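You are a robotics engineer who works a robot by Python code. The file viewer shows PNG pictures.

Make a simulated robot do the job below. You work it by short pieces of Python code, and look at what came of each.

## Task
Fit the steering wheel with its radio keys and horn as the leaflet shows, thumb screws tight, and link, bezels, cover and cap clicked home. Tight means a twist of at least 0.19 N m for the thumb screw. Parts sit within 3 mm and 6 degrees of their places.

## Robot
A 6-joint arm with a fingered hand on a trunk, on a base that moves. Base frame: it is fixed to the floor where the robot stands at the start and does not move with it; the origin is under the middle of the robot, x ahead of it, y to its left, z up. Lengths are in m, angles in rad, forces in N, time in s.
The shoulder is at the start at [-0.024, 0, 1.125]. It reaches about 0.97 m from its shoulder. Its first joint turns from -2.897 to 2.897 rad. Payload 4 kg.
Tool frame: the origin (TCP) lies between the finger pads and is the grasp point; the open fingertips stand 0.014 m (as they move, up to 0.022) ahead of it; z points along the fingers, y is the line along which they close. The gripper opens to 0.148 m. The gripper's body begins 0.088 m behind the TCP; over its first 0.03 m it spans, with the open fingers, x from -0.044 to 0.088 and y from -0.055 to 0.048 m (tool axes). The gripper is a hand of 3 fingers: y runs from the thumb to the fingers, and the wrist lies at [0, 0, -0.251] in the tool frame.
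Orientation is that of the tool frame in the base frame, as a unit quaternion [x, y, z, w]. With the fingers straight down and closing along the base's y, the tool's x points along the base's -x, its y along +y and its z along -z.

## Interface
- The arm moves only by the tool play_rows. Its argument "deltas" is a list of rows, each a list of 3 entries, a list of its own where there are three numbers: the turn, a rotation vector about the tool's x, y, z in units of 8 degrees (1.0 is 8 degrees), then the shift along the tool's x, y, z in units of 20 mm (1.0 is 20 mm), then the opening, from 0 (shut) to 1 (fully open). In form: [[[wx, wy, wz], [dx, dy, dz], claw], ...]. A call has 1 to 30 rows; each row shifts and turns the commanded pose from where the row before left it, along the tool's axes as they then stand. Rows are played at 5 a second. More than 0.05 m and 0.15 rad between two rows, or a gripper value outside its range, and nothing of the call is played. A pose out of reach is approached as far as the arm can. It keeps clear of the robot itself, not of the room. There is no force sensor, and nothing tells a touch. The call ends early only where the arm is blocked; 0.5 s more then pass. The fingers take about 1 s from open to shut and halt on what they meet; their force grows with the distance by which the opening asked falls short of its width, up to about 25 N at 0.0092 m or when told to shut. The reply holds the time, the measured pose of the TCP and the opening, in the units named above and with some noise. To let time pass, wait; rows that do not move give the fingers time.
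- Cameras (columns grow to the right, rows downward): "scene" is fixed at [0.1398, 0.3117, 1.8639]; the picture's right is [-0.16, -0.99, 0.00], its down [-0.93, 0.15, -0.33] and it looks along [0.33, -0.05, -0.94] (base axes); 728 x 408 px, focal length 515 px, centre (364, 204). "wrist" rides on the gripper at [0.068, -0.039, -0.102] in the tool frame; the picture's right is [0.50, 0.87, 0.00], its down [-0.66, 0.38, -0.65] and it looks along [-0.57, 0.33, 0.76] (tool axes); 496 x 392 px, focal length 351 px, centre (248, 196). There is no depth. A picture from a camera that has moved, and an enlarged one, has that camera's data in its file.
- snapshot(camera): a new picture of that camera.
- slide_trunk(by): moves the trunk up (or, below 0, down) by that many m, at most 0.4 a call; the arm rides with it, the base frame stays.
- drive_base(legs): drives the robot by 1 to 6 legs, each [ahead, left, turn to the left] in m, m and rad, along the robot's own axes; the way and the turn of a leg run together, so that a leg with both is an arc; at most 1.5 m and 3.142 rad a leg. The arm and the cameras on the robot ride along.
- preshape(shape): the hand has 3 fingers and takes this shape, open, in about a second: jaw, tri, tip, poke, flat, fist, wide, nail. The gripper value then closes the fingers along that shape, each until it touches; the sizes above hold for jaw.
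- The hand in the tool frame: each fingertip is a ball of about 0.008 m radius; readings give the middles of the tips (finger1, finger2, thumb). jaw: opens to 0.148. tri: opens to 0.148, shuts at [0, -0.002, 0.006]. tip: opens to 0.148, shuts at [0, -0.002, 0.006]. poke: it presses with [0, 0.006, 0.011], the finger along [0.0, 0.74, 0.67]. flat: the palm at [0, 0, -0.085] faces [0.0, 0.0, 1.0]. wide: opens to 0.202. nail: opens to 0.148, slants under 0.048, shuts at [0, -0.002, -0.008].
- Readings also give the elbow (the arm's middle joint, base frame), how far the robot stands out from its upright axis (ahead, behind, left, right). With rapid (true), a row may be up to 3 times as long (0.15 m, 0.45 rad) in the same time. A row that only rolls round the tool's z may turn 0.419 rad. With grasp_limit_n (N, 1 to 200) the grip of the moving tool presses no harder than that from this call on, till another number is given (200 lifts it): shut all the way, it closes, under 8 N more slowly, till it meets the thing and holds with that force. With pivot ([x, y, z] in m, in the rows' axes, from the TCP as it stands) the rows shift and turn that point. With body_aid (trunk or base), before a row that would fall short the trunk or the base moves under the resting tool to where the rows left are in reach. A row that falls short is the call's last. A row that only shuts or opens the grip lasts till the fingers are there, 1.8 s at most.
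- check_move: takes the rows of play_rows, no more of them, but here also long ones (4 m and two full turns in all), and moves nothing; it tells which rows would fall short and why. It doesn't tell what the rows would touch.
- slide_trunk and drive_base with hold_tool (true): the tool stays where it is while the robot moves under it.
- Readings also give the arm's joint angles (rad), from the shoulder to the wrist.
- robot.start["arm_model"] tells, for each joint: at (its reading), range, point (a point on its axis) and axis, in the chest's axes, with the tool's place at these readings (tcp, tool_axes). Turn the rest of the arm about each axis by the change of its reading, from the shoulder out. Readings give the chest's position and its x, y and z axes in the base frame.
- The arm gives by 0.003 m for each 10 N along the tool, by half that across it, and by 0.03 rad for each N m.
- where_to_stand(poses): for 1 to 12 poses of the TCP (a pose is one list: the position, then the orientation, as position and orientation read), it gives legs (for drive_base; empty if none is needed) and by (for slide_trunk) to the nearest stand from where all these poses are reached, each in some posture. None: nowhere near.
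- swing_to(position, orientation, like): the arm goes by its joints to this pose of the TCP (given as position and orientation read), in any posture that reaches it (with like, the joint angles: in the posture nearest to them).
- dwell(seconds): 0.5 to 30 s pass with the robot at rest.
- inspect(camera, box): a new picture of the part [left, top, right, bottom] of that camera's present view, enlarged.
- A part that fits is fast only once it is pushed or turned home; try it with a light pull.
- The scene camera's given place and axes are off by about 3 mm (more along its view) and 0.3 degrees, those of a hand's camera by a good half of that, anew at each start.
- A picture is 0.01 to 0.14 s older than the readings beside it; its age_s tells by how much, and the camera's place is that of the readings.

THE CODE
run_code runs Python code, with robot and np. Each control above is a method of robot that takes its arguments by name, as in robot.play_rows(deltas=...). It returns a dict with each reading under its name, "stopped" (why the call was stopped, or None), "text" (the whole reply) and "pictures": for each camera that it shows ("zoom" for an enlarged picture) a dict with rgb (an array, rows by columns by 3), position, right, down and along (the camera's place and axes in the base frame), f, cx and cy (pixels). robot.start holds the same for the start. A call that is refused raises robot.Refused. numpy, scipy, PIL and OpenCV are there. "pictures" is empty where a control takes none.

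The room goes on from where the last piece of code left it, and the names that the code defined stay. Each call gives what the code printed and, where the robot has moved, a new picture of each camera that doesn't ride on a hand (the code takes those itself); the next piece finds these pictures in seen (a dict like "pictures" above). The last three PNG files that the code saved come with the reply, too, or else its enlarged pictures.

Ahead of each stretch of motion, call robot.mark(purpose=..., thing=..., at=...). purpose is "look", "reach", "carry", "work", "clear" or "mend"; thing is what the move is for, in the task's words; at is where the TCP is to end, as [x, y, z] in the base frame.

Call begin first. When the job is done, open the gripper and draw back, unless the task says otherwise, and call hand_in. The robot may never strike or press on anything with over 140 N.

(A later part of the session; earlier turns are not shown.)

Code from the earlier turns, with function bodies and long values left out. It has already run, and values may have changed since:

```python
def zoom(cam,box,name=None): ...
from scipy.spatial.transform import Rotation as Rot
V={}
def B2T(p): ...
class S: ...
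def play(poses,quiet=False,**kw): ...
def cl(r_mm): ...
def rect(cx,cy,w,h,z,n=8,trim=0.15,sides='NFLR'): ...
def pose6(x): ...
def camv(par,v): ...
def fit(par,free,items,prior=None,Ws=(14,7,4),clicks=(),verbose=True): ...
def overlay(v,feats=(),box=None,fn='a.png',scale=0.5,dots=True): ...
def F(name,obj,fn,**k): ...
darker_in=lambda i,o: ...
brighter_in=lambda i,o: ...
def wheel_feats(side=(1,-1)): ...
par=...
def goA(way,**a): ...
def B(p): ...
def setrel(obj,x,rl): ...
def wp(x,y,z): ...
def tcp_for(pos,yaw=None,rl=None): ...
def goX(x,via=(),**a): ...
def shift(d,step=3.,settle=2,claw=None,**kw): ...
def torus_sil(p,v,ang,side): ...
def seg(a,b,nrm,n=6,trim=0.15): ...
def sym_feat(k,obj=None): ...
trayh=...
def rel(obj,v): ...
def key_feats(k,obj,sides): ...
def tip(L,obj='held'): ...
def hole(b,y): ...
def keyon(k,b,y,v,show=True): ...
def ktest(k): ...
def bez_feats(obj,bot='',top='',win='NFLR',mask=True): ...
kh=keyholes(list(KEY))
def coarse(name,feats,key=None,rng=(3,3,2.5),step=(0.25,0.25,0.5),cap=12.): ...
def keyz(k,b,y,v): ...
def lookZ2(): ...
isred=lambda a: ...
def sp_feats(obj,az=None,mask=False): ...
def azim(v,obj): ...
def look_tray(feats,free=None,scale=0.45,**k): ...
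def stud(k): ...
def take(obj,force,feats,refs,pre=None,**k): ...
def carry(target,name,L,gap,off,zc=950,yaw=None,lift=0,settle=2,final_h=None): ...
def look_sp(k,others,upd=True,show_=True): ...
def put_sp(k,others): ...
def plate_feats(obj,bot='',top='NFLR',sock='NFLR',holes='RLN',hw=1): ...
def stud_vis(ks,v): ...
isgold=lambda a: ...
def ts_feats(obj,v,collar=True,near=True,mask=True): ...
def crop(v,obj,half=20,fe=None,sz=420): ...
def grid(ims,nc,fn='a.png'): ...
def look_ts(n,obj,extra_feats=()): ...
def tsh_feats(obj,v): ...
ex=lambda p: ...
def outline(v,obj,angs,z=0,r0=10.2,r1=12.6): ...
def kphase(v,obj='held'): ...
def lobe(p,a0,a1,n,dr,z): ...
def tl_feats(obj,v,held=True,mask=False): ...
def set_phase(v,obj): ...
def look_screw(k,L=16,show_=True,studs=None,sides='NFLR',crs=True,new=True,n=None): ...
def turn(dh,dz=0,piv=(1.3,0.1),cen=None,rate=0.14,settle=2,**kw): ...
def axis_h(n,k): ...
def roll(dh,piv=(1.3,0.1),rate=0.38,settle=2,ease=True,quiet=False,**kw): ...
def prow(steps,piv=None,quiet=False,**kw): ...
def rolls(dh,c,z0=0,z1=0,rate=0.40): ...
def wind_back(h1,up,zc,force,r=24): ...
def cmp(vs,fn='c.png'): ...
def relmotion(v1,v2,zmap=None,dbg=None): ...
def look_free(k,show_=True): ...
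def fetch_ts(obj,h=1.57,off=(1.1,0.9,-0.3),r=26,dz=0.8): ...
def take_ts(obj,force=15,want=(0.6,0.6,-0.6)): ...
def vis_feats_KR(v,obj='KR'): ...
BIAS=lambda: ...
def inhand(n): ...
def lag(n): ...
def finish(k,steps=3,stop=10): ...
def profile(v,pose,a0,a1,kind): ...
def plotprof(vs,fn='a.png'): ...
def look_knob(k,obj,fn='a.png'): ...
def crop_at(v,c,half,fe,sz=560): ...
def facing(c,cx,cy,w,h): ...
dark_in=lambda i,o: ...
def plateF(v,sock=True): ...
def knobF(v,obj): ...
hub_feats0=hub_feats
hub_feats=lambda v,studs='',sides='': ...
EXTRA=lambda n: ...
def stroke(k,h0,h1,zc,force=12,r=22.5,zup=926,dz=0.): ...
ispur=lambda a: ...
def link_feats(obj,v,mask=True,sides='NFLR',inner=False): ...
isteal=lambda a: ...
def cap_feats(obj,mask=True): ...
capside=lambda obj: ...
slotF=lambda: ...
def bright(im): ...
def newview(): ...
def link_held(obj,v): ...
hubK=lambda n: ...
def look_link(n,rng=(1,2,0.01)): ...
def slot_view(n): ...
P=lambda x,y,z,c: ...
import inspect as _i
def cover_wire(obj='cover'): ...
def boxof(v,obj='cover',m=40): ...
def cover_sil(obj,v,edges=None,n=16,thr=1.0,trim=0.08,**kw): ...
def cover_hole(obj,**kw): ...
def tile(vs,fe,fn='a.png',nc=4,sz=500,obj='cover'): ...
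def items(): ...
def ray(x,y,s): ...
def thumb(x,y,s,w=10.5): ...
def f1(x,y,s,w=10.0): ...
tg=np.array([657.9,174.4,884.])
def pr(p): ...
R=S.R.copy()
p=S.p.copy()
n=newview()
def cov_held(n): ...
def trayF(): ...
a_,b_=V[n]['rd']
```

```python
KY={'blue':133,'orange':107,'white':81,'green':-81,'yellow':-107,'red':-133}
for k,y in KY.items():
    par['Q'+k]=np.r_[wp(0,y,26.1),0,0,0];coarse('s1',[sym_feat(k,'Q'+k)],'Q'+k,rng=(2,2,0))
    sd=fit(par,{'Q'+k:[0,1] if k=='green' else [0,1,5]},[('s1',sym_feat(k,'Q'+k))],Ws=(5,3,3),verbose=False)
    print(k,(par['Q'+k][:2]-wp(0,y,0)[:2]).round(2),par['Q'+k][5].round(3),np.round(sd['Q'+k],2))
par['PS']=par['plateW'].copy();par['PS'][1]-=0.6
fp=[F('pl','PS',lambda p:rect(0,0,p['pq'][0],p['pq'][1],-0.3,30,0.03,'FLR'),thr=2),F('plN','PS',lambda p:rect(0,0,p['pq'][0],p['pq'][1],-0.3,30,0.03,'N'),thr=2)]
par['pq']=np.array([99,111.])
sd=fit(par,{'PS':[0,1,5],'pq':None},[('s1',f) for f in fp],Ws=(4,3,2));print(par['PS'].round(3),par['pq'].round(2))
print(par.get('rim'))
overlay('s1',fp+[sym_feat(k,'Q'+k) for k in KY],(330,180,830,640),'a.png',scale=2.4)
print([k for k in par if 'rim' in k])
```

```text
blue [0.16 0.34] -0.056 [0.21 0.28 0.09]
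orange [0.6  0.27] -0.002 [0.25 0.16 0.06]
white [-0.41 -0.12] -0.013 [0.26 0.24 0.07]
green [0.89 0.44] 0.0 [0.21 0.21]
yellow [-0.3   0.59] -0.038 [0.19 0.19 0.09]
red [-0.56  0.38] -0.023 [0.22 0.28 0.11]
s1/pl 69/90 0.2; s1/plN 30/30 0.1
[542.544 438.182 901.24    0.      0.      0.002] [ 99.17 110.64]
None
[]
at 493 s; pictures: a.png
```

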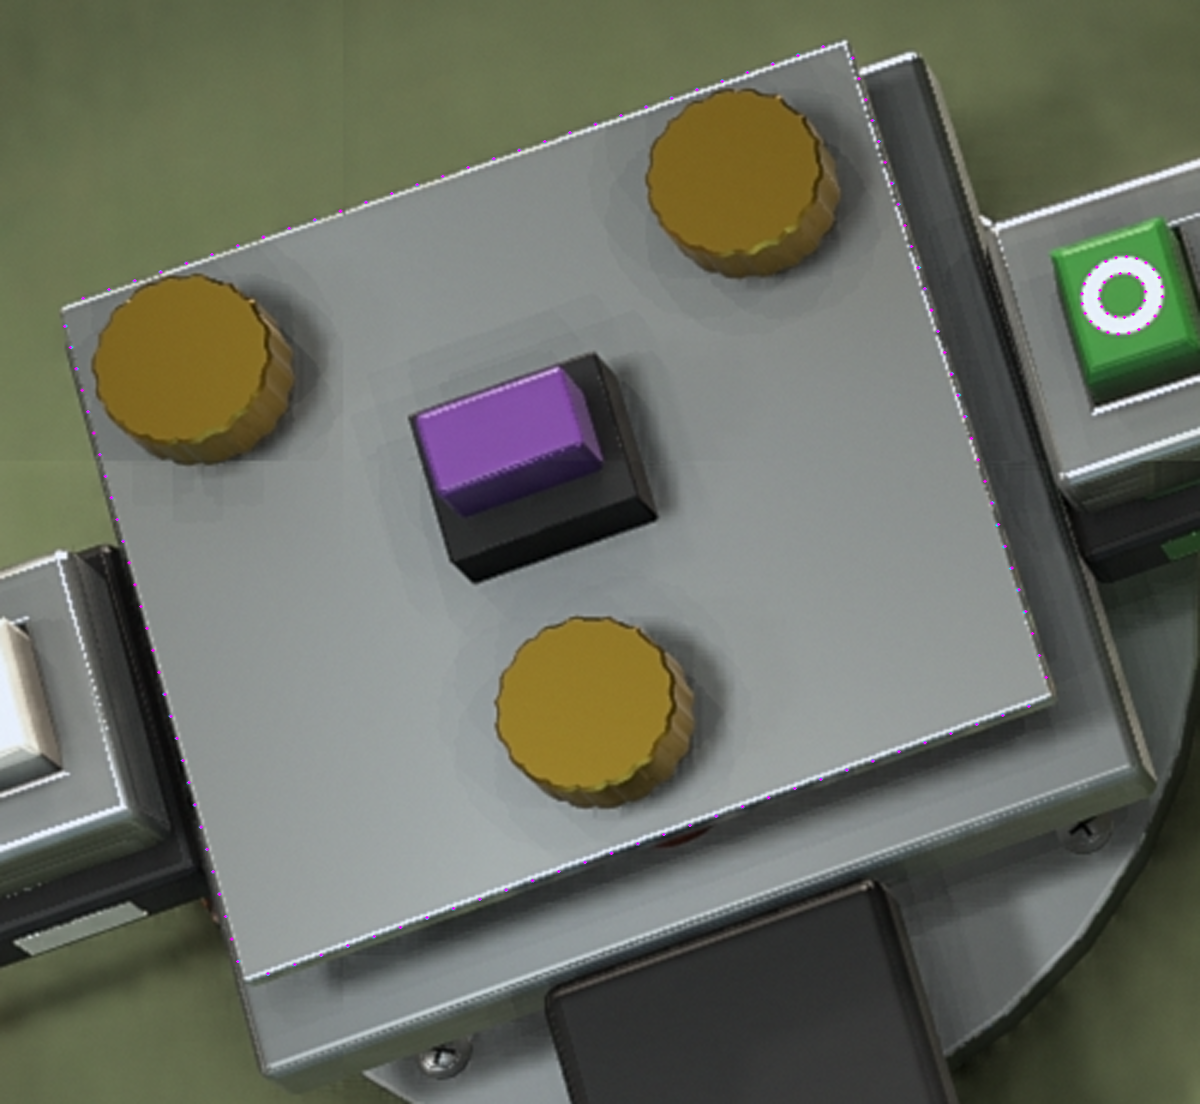

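```python
CT=np.array([542.75,438.7,875.28])
S.zrel=None
robot.mark(purpose='carry',thing='cover',at=B(CT+[0,2,61.8-11.5]))
a=1000*B2T(S.p)+np.array([-2.0,1.1,1.5])
S.off=np.array([-2.0,1.1,1.5,0,0,0.0])
x=tcp_for(CT+[0,0,61.8+45],yaw=-0.001);print(x)
x[3:5]=0;x[5]+=0.002
goX(x,via=[[a[0],a[1],992],[x[0],x[1],992]],vmax=0.03,v0=0.003,v1=0.003,settle=2,blend=0.035,turn=(0.2,0.8))
n=newview();setrel('held',par[n],S.rel)
fk=[sym_feat(k,'Q'+k) for k in KY]
overlay(n,cov_held(n)+fk,None,'a.png',scale=0.7)
```

```text
[542.5576 440.7208 970.5832   0.0018  -0.0022  -1.5673]
t 496.6 cmd [0.5446 0.4396 0.9691] meas-cmd mm [-2.1  3.6  1.8] rot mrad [-0.2 -2.  -1.1] w 0.1203 tips [[59.0, 34.5, 7.4], [-59.6, 33.8, 6.5], [0.3, -61.7, 6.8]] j [-0.421, 0.424, 0.0, 1.761, -0.073, 0.834, 2.03]
at 497 s; pictures: scene, a.png
```

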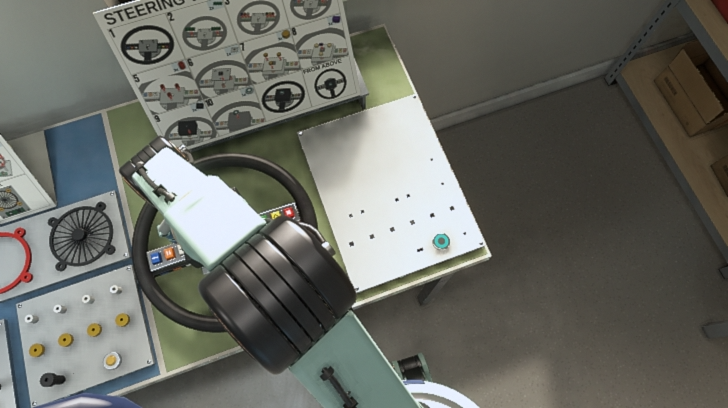

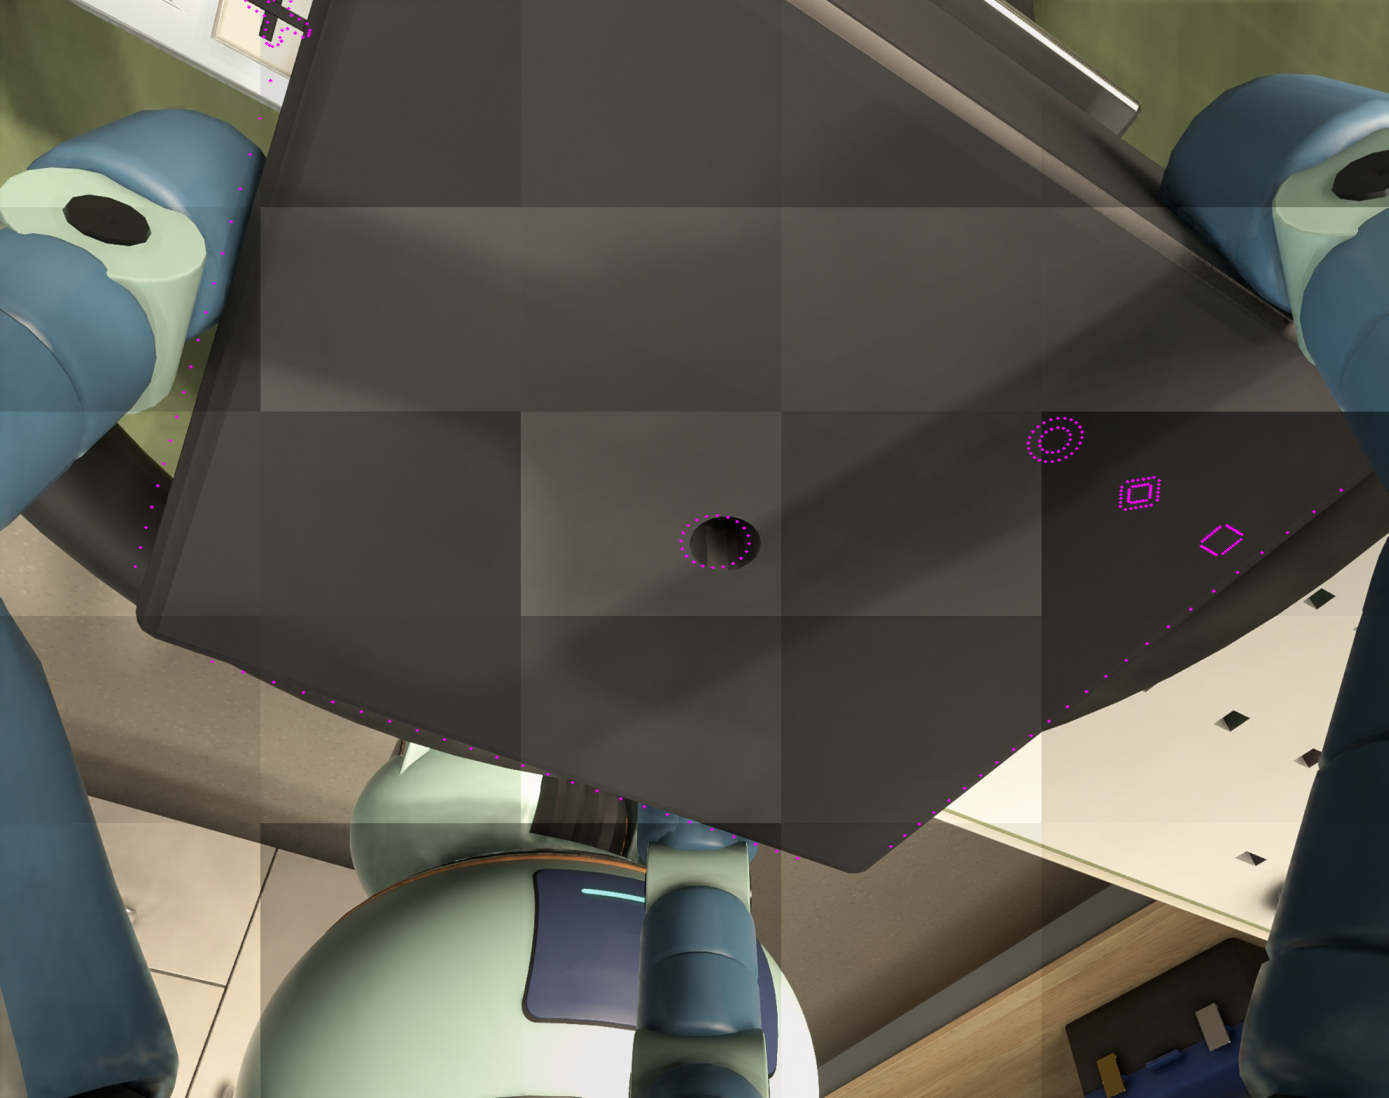

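```python
cv2_=n
fh=[F('hub','wheel',lambda p:rect(p['hb'][0],p['hb'][1],p['hb'][2],p['hb'][3],-0.3,40,0.0),thr=1.5),F('pl','plateW',lambda p:rect(p['pp'][0],0,p['pp'][1],p['pp'][2],-0.3,40,0.0),thr=1.5)]
overlay(n,fh+cover_wire('held'),(1300,0,1750,300),'a.png',scale=2.6)
overlay(n,fk+bez_feats('ZL','','NFLR'),(100,0,550,260),'b.png',scale=2.6)
zoom('scene',(140,200,260,300),'c.png')
```

```text
at 497 s; pictures: a.png, b.png, c.png
```

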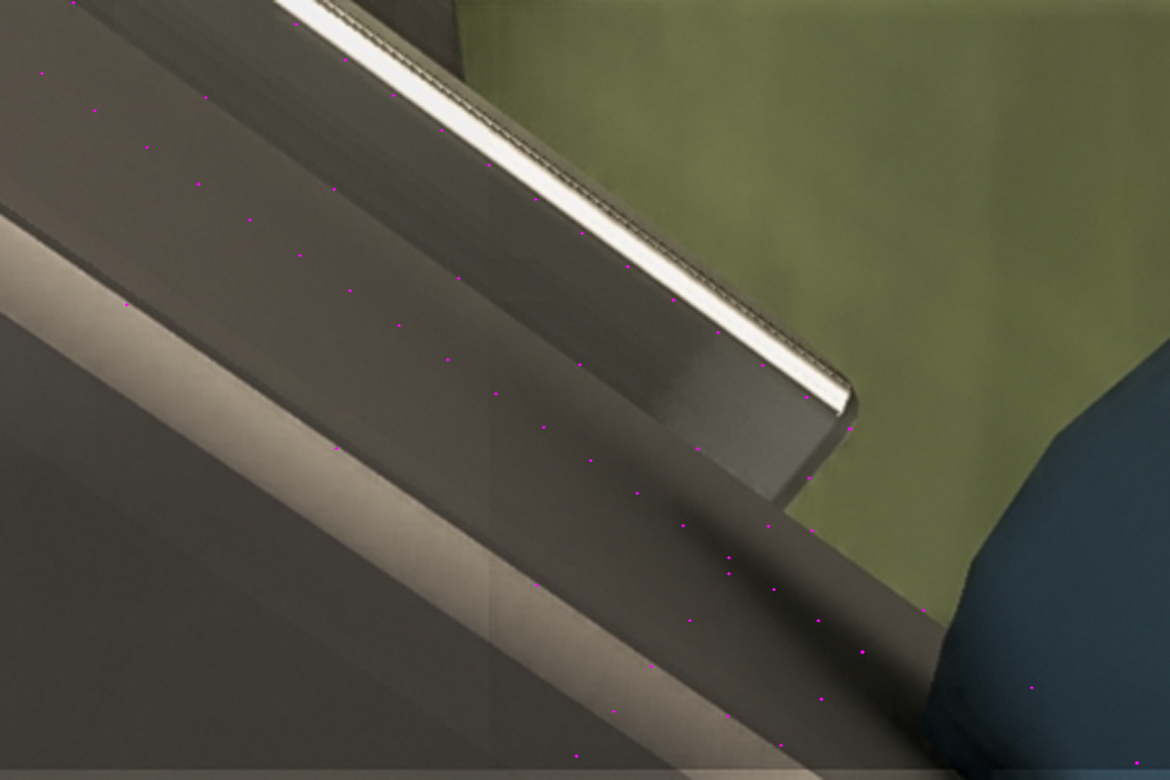

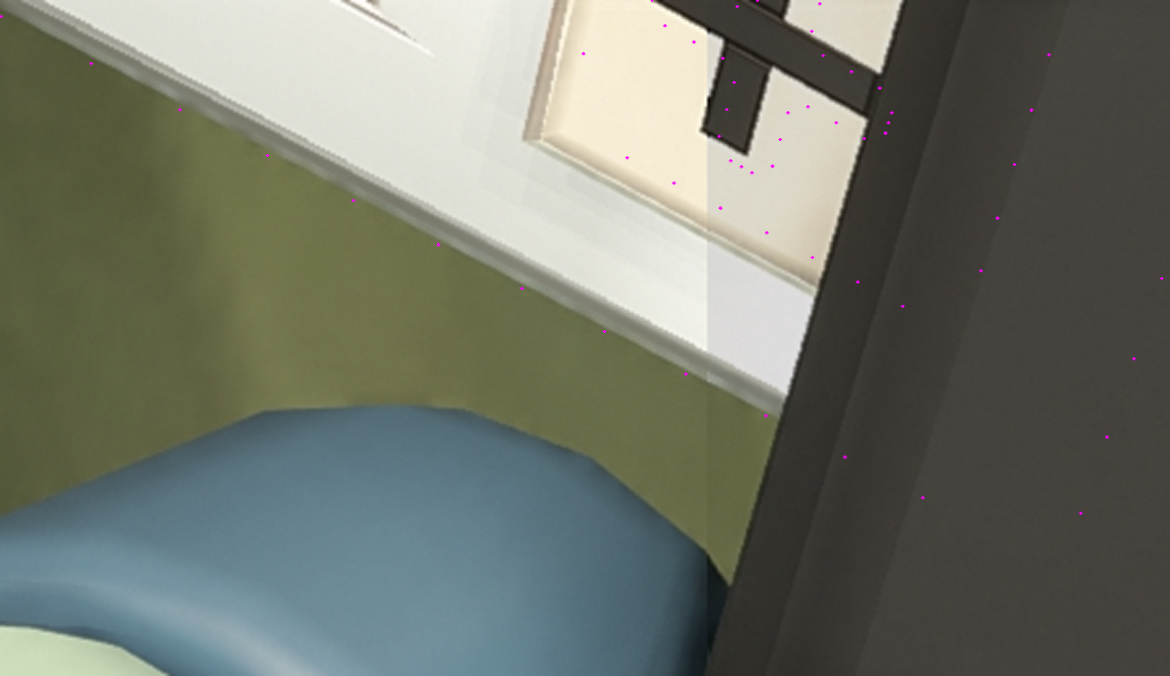

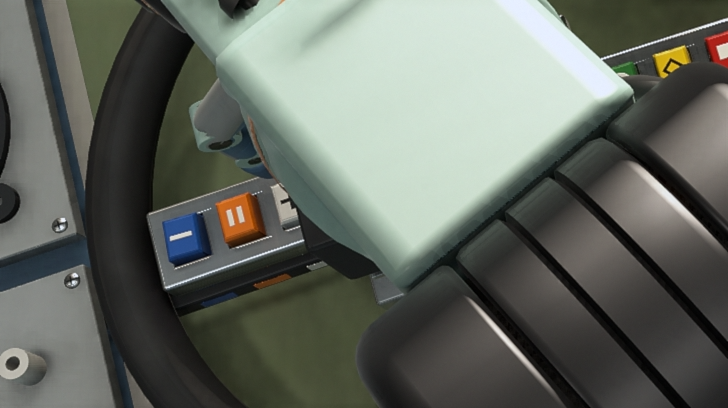

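```python
par['hb']=np.array([55.,60.6,19.0]);par['rim']=np.array([167.5,14.6,5.1]);par['W2']=par['wheel'].copy()
def lm(v):
    L=[F('hubF','W2',lambda p:seg([p['hb'][0],-58,0],[p['hb'][0],-20,0],[1,0,0],16,0),thr=4,test=darker_in),
       F('hubR','W2',lambda p:seg([54.5,-p['hb'][1],-0.3],[47,-p['hb'][1],-0.3],[0,-1,0],10,0),thr=1.5),
       F('bezN','ZL',lambda p:seg([-p['hb'][2],-32,-0.4],[-p['hb'][2],8,-0.4],[-1,0,0],16,0),thr=2,test=brighter_in),
       dict(sym_feat('white','Qwhite'),mask=True)]
    return L
par['PS']=par['plateW'].copy();par['pq']=np.array([99,111.])
fp=[F('pl'+s,'PS',lambda p,s=s:rect(0,0,p['pq'][0],p['pq'][1],-0.3,30,0.03,s),thr=1.5) for s in 'FLRN']
for v,fn in(('w250','a.png'),('w252','b.png')):
    overlay(v,lm(v)+fp,(0,0,1984,1250),fn,scale=0.75,dots=False)
```

```text
at 497 s; pictures: a.png, b.png
```

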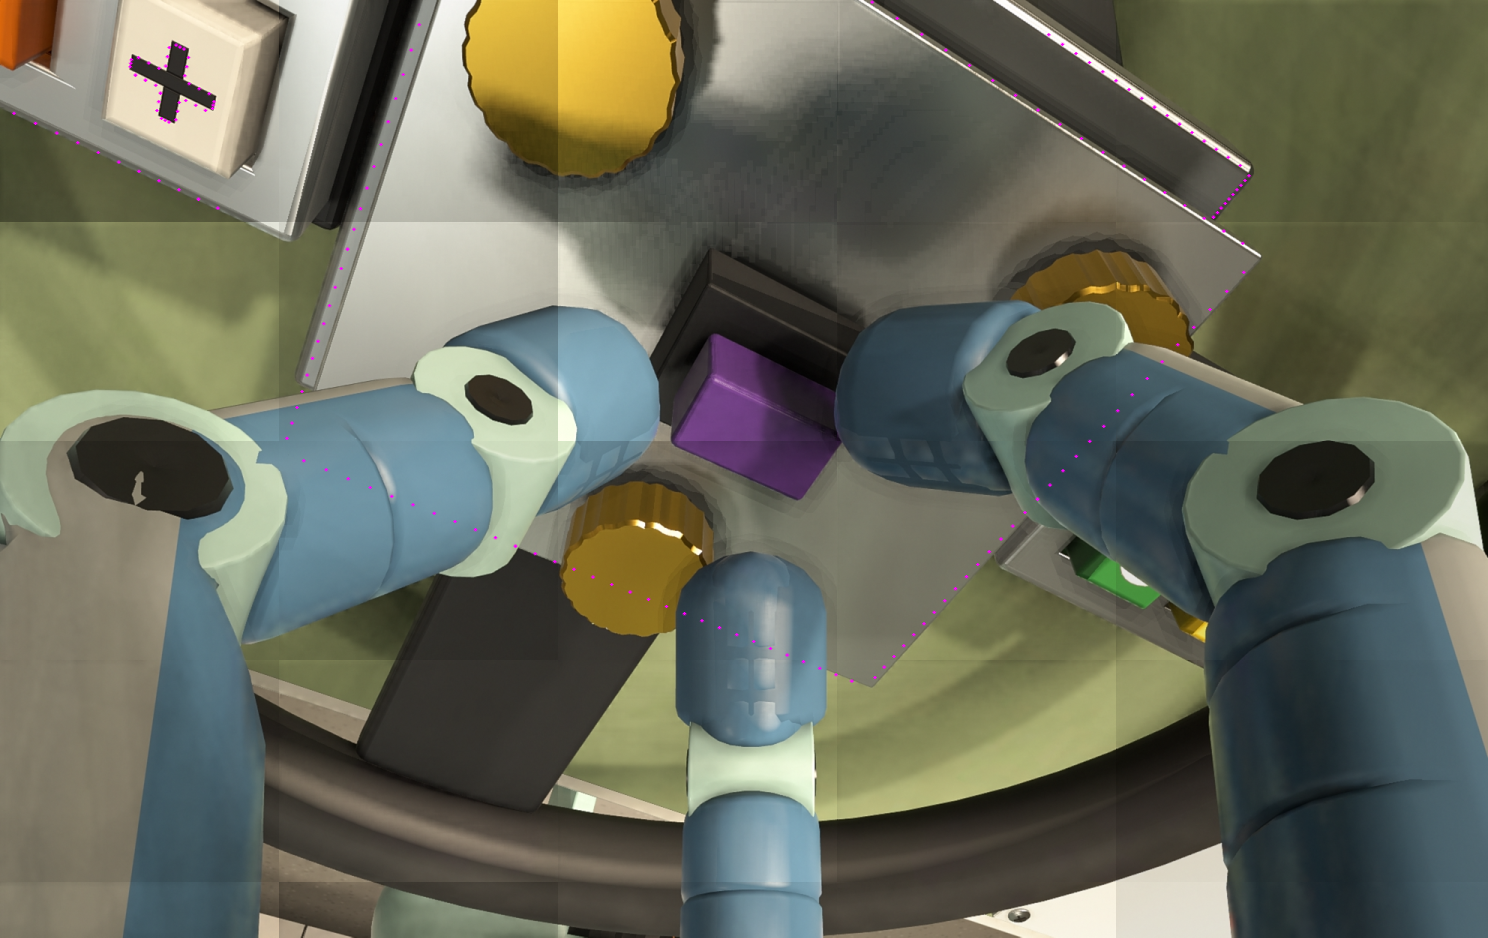

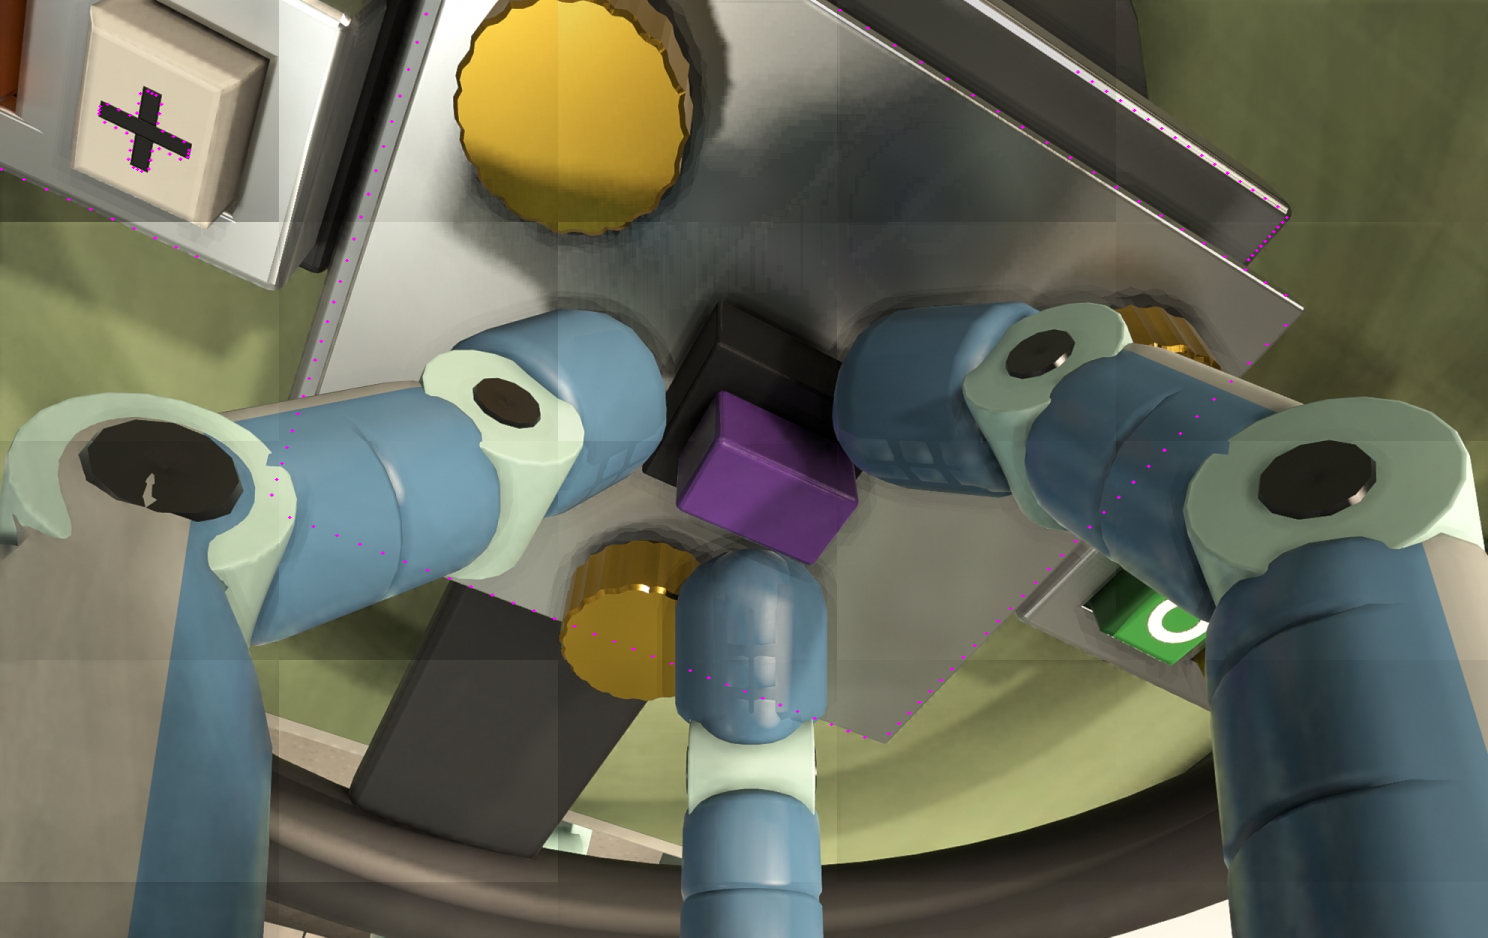

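```python
def rimF(v,a0,a1,side,nn=24):
    def fn(p):
        ang=np.radians(np.linspace(a0,a1,nn));X=torus_sil(dict(p,wheel=p['W2']),v,ang,side);p0_,R0=pose6(p['W2']);X=(X-p0_)@R0
        return X,np.c_[np.cos(ang),np.sin(ang),0*ang]
    return F('rim%d'%a0,'W2',fn,thr=2)
print([np.shape(x) for x in seg([0,0,0],[1,0,0],[0,1,0],4,0)] if isinstance(seg([0,0,0],[1,0,0],[0,1,0],4,0),tuple) else type(seg([0,0,0],[1,0,0],[0,1,0],4,0)))
par['PS'][1]=438.5;par['hb'][0]=54.5
it=[(v,f) for v in('w250','w252') for f in lm(v)+fp]
sd=fit(par,{'PS':[0,1,5],'pq':None,'hb':None,'Qwhite':[0,1,5]},it,Ws=(8,5,3))
print(par['PS'].round(3),par['pq'].round(2),par['hb'].round(2),(par['Qwhite']-np.r_[wp(0,81,26.1),0,0,0]).round(2))
overlay('w250',[rimF('w250',150,260,1),rimF('w250',150,260,-1)]+lm('w250')+fp,(0,0,1984,1350),'a.png',scale=0.75)
overlay(n,[rimF(n,130,280,1,60),rimF(n,130,280,-1,60)]+lm(n),(0,0,1984,1350),'b.png',scale=0.75)
```

```text
[(4, 3), (4, 3)]
w250/hubF 13/16 0.3; w250/hubR 9/10 0.1; w250/bezN 7/16 0.1; w250/white 18/36 0.8; w250/plF 18/30 0.6; w250/plL 19/30 0.1; w250/plR 14/30 0.6; w250/plN 5/30 0.1; w252/hubF 14/16 0.3; w252/hubR 9/10 0.1; w252/bezN 6/16 0.1; w252/white 21/36 0.7; w252/plF 20/30 0.5; w252/plL 16/30 0.1; w252/plR 16/30 0.1; w252/plN 6/30 0.2
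[542.646 438.172 901.24    0.      0.      0.004] [ 98.74 110.73] [54.75 60.35 18.26] [-0.18 -0.16  0.    0.    0.    0.03]
at 497 s; pictures: a.png, b.png
```

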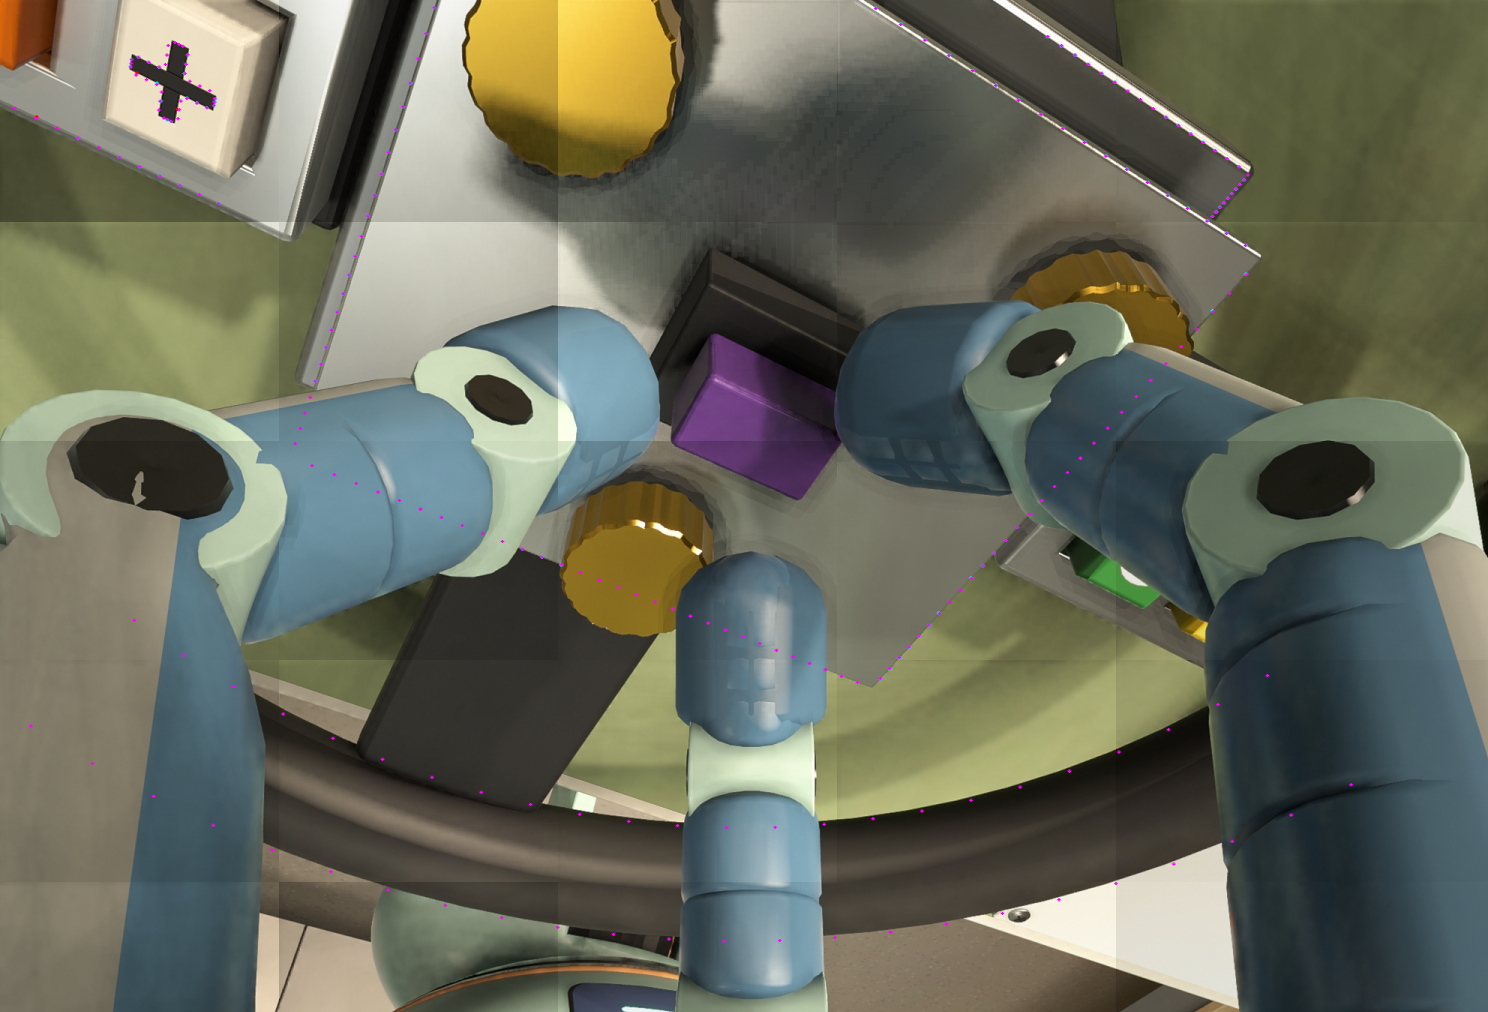

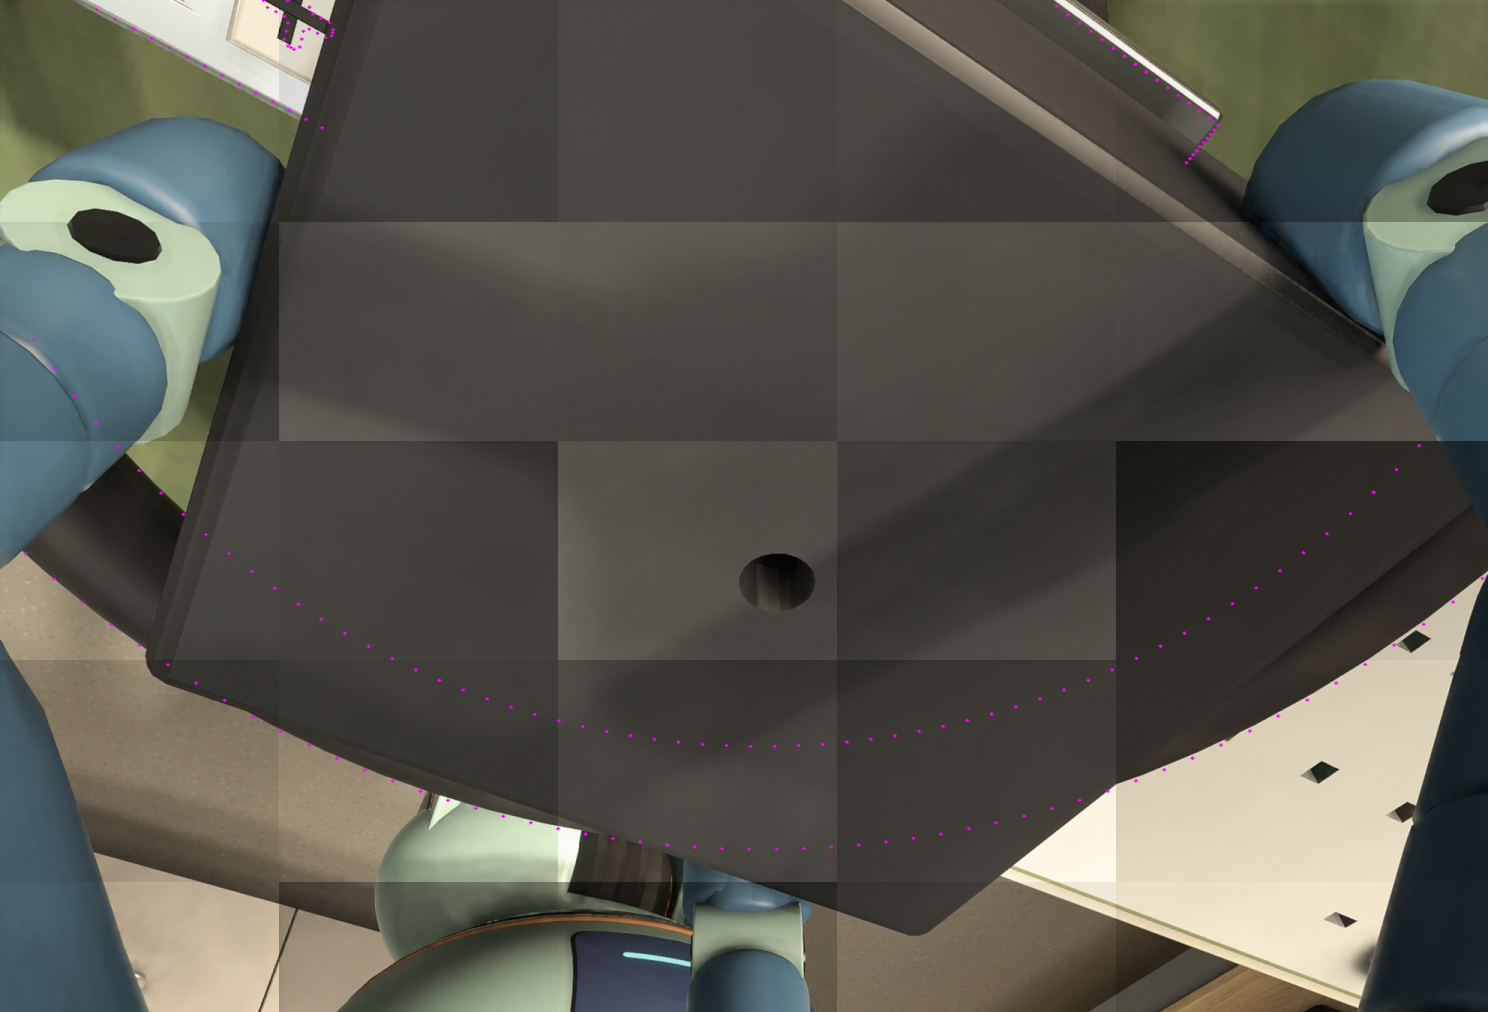

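```python
notgreen=lambda i,o:(o[...,1]>1.25*o[...,2])&(i[...,1]<1.2*i[...,2])
def lm(v):
    return [F('hubF','W2',lambda p:seg([p['hb'][0],-58,0],[p['hb'][0],-20,0],[1,0,0],16,0),thr=4,test=darker_in),
       F('hubR','W2',lambda p:seg([54.5,-p['hb'][1],-0.3],[47,-p['hb'][1],-0.3],[0,-1,0],10,0),thr=1.5,test=notgreen),
       F('bezN','ZL',lambda p:seg([-p['hb'][2],-32,-0.4],[-p['hb'][2],8,-0.4],[-1,0,0],16,0),thr=2,test=notgreen),
       dict(sym_feat('white','Qwhite'),mask=True)]
def outer(v):
    c=camv(par,v)[0];a=np.array([np.radians(210.)]);return 1 if np.linalg.norm(torus_sil(par,v,a,1)[0,:2]-par['wheel'][:2])>np.linalg.norm(torus_sil(par,v,a,-1)[0,:2]-par['wheel'][:2]) else -1
so=outer(n);print(so,par['d_white'])
par['hb'][2]=19.0
it=[(v,f) for v in('w250','w252') for f in lm(v)+[rimF(v,178,243,so,30),rimF(v,195,245,-so,24)]]
sd=fit(par,{'hb':None,'Qwhite':[0,1,5],'d_white':None,'rim':None},it,Ws=(8,5,3));print(par['hb'].round(2),par['rim'].round(2),(par['Qwhite']-np.r_[wp(0,81,26.1),0,0,0]).round(2),par['d_white'].round(2))
PT=np.array([542.8,438.35])
def look_cover(n,rng=(2,2,1)):
    fx=lm(n)+[dict(rimF(n,140,270,so,70),test=darker_in,thr=4),dict(rimF(n,140,160,-so,10),thr=3)]
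    coarse(n,fx,rng=(2,2,2));setrel('held',par[n],S.rel);fh=cov_held(n)+cover_sil('held',n,['FB'],n=24);coarse(n,fh,'held',rng=rng);a,b=V[n]['rd'];r0=rel('held',n)
    def pr(p):
        r=rel('held',n);return [(p[n]-a)/[1.5,1.5,1.5,.003,.003,.003],(p[n]-b)/[1.5,1.5,1.5,.003,.003,.003],(r[0]-r0[0])/2,Rot.from_matrix(r0[1].T@r[1]).as_rotvec()/0.02]
    sd_=fit(par,{n:None,'held':None},[(n,f) for f in fx+fh],pr,Ws=(8,6,4,3));S.lastview=n;S.rel=rel('held',n)
    print(n,par[n].round(2),'off',((par[n]-V[n]['c6'])*[1,1,1,1e3,1e3,1e3]).round(1),'sd',np.round(sd_[n][:3],2),'rel',S.rel[0].round(2),'rot',(par['held'][3:]*1e3).round(1),np.round(sd_['held'],3),'\n bottom-target',(tip(61.8)-np.r_[PT,875.28]).round(2),'top',par['held'][:3].round(2))
    overlay(n,fx+fh,(0,0,1984,1350),'b.png',scale=0.75)
look_cover(n)
```

```text
-1 [9.8236 2.266 ]
w250/hubF 13/16 0.3; w250/hubR 9/10 0.2; w250/bezN 9/16 0.4; w250/white 36/36 0.1; w250/rim178 21/30 0.2; w250/rim195 14/24 0.1; w252/hubF 14/16 0.3; w252/hubR 9/10 0.2; w252/bezN 7/16 0.5; w252/white 35/36 0.1; w252/rim178 21/30 0.2; w252/rim195 17/24 0.1
[54.75 61.2  19.17] [167.39  14.73   4.24] [-0.16 -0.18  0.    0.    0.   -0.  ] [10.  2.]
w257/hubF 13/16 0.1; w257/hubR 6/10 0.2; w257/bezN 12/16 0.5; w257/white 14/36 0.2; w257/rim140 35/70 0.4; w257/rim140 3/10 0.9; w257/cvNT 16/24 0.3; w257/cvRT 21/24 0.2; w257/cvLT 11/24 0.1; w257/cvh 9/20 0.5; w257/cvFB 8/24 0.2
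w257 [541.79 442.61 970.52   0.    -0.    -1.57] off [-2.8  3.   1.4  0.1 -1.2 -2.5] sd [0.1  0.15 0.16] rel [ 3.34  0.46 11.11] rot [-0.3  1.9 -2.9] [0.16  0.175 0.181 0.002 0.002 0.002] 
 bottom-target [-0.67  0.9  44.56] top [542.25 439.27 981.64]
at 497 s; pictures: b.png
```

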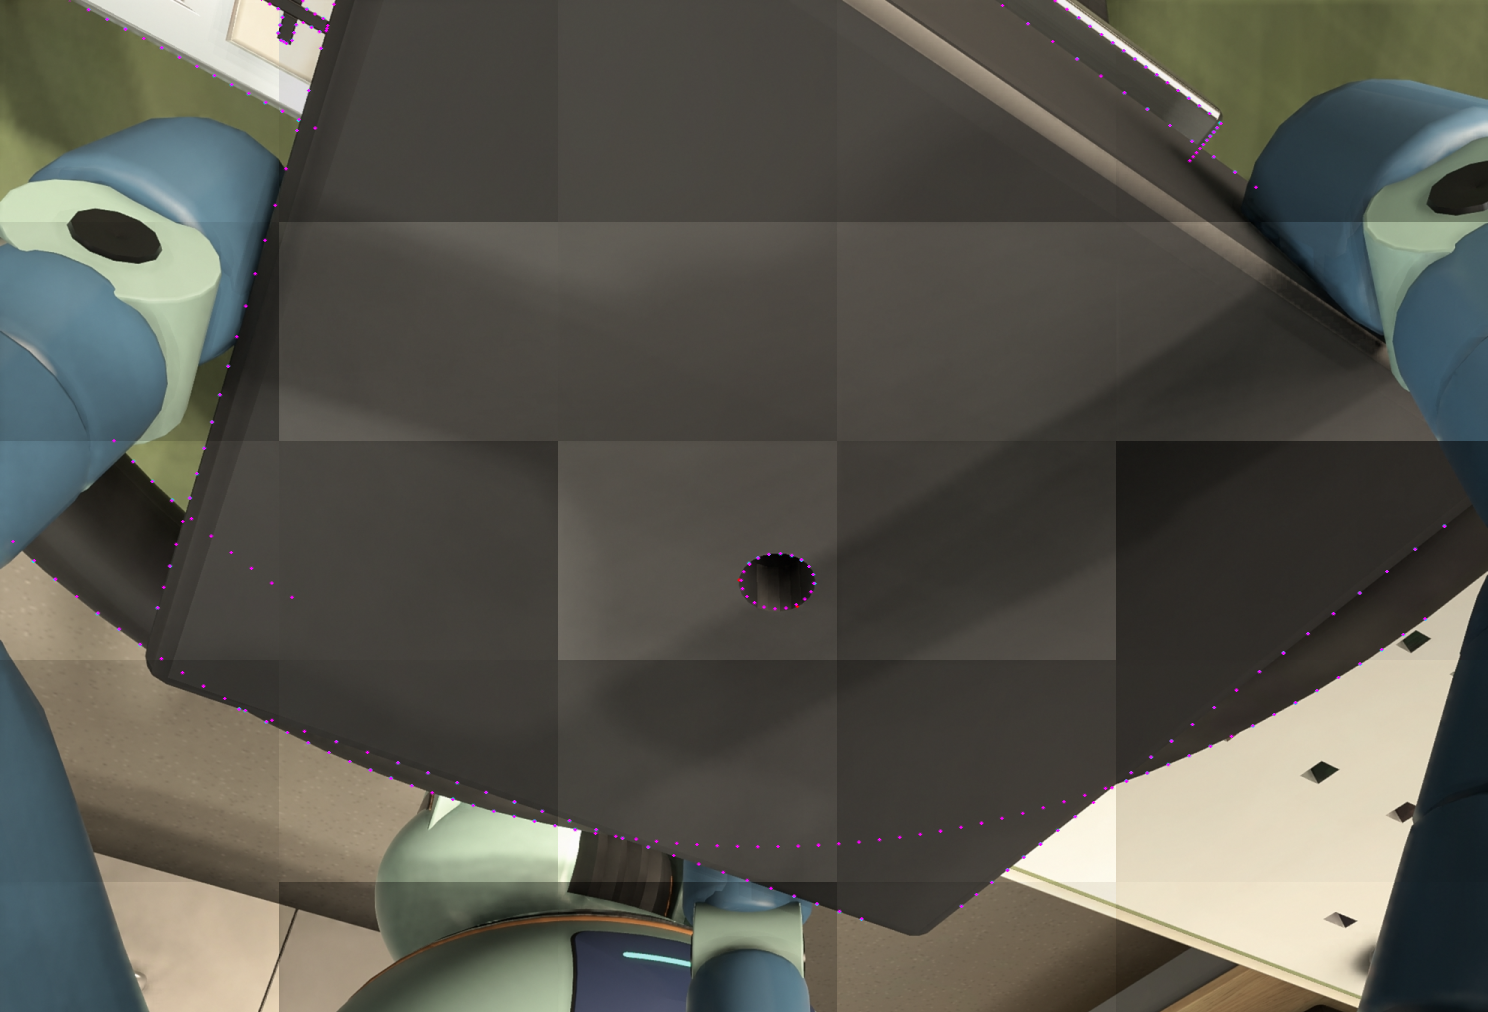

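```python
robot.mark(purpose='carry',thing='cover',at=B([542.4,441.7,925.8]))
shift([[0.45,-0.55,-6],[0,0,-10.5]],step=4,settle=2)
n=newview();look_cover(n)
```

```text
t 498.1 cmd [0.545  0.4391 0.9526] meas-cmd mm [-1.5  2.   1.5] rot mrad [-0.2 -2.  -1.1] w 0.1203 tips [[59.0, 34.5, 7.4], [-59.6, 33.8, 6.5], [0.3, -61.7, 6.8]] j [-0.414, 0.45, 0.0, 1.772, -0.075, 0.798, 2.025]
w258/hubF 14/16 0.2; w258/hubR 3/10 0.4; w258/bezN 7/16 0.2; w258/white 32/36 0.1; w258/rim140 41/70 0.4; w258/rim140 2/10 0.7; w258/cvNT 18/24 0.3; w258/cvRT 21/24 0.2; w258/cvLT 14/24 0.1; w258/cvh 5/20 0.5; w258/cvFB 10/24 0.2
w258 [542.84 440.16 954.35   0.    -0.    -1.57] off [-2.2  1.1  1.8  0.3 -0.7 -2.8] sd [0.08 0.12 0.16] rel [ 3.5   0.44 11.13] rot [-0.5  1.5 -1.2] [0.165 0.145 0.171 0.002 0.002 0.002] 
 bottom-target [ 0.39 -1.73 28.39] top [543.28 436.65 965.47]
at 498 s; pictures: scene, b.png
```

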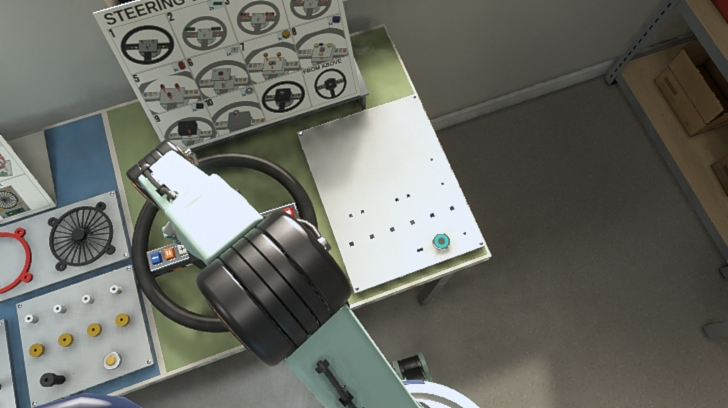

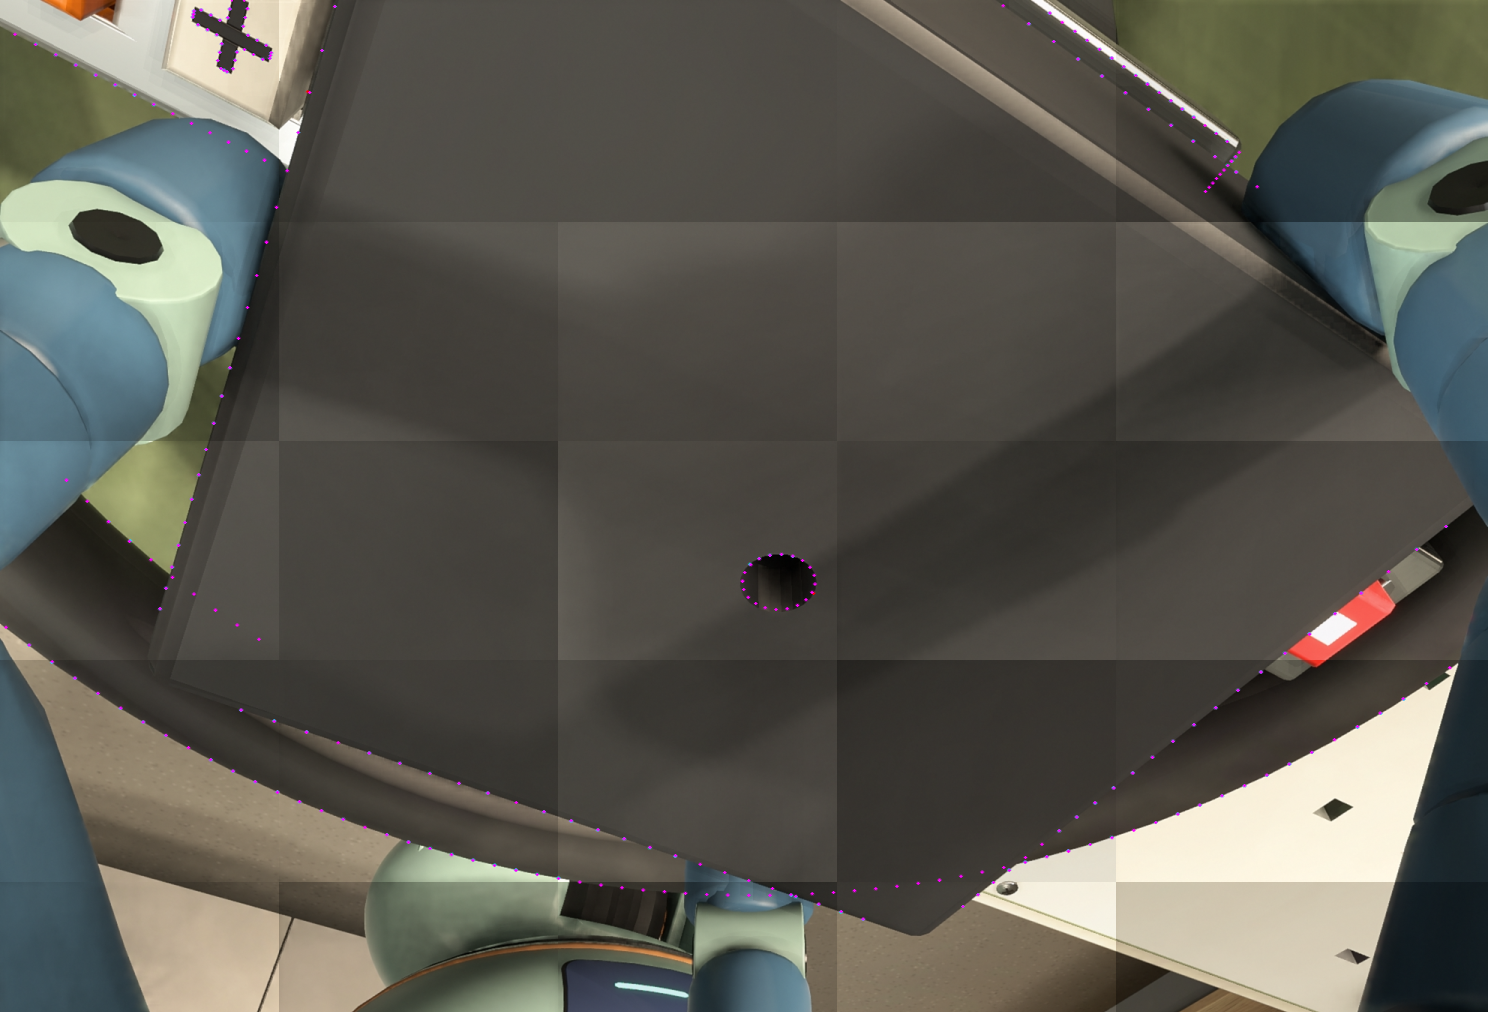

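```python
robot.mark(purpose='carry',thing='cover',at=B([542.4,441.8,949]))
shift([[-0.25,1.4,-0.6],[0,0,-0.8],[0,0,-3.8]],step=1.4,settle=2)
n=newview();look_cover(n)
```

```text
t 499.8 cmd [0.5448 0.4405 0.9474] meas-cmd mm [-1.7  1.4  1.1] rot mrad [ 1.8 -2.2 -1.1] w 0.1204 tips [[59.0, 34.5, 7.4], [-58.6, 34.4, 8.0], [0.3, -61.7, 6.8]] j [-0.414, 0.459, 0.0, 1.775, -0.075, 0.784, 2.026]
w259/hubF 13/16 0.2; w259/bezN 5/16 0.1; w259/white 36/36 0.0; w259/rim140 36/70 0.2; w259/rim140 3/10 0.5; w259/cvNT 15/24 0.2; w259/cvRT 20/24 0.1; w259/cvLT 13/24 0.2; w259/cvh 7/20 0.4; w259/cvFB 10/24 0.0
w259 [542.54 441.   949.     0.    -0.    -1.57] off [-2.2  0.5  1.6  1.  -1.1 -2.3] sd [0.08 0.14 0.21] rel [ 3.57  0.62 10.97] rot [-3.5  0.3  1.8] [0.138 0.168 0.227 0.003 0.002 0.002] 
 bottom-target [ 0.34 -1.14 22.88] top [543.16 437.42 959.96]
at 500 s; pictures: scene, b.png
```

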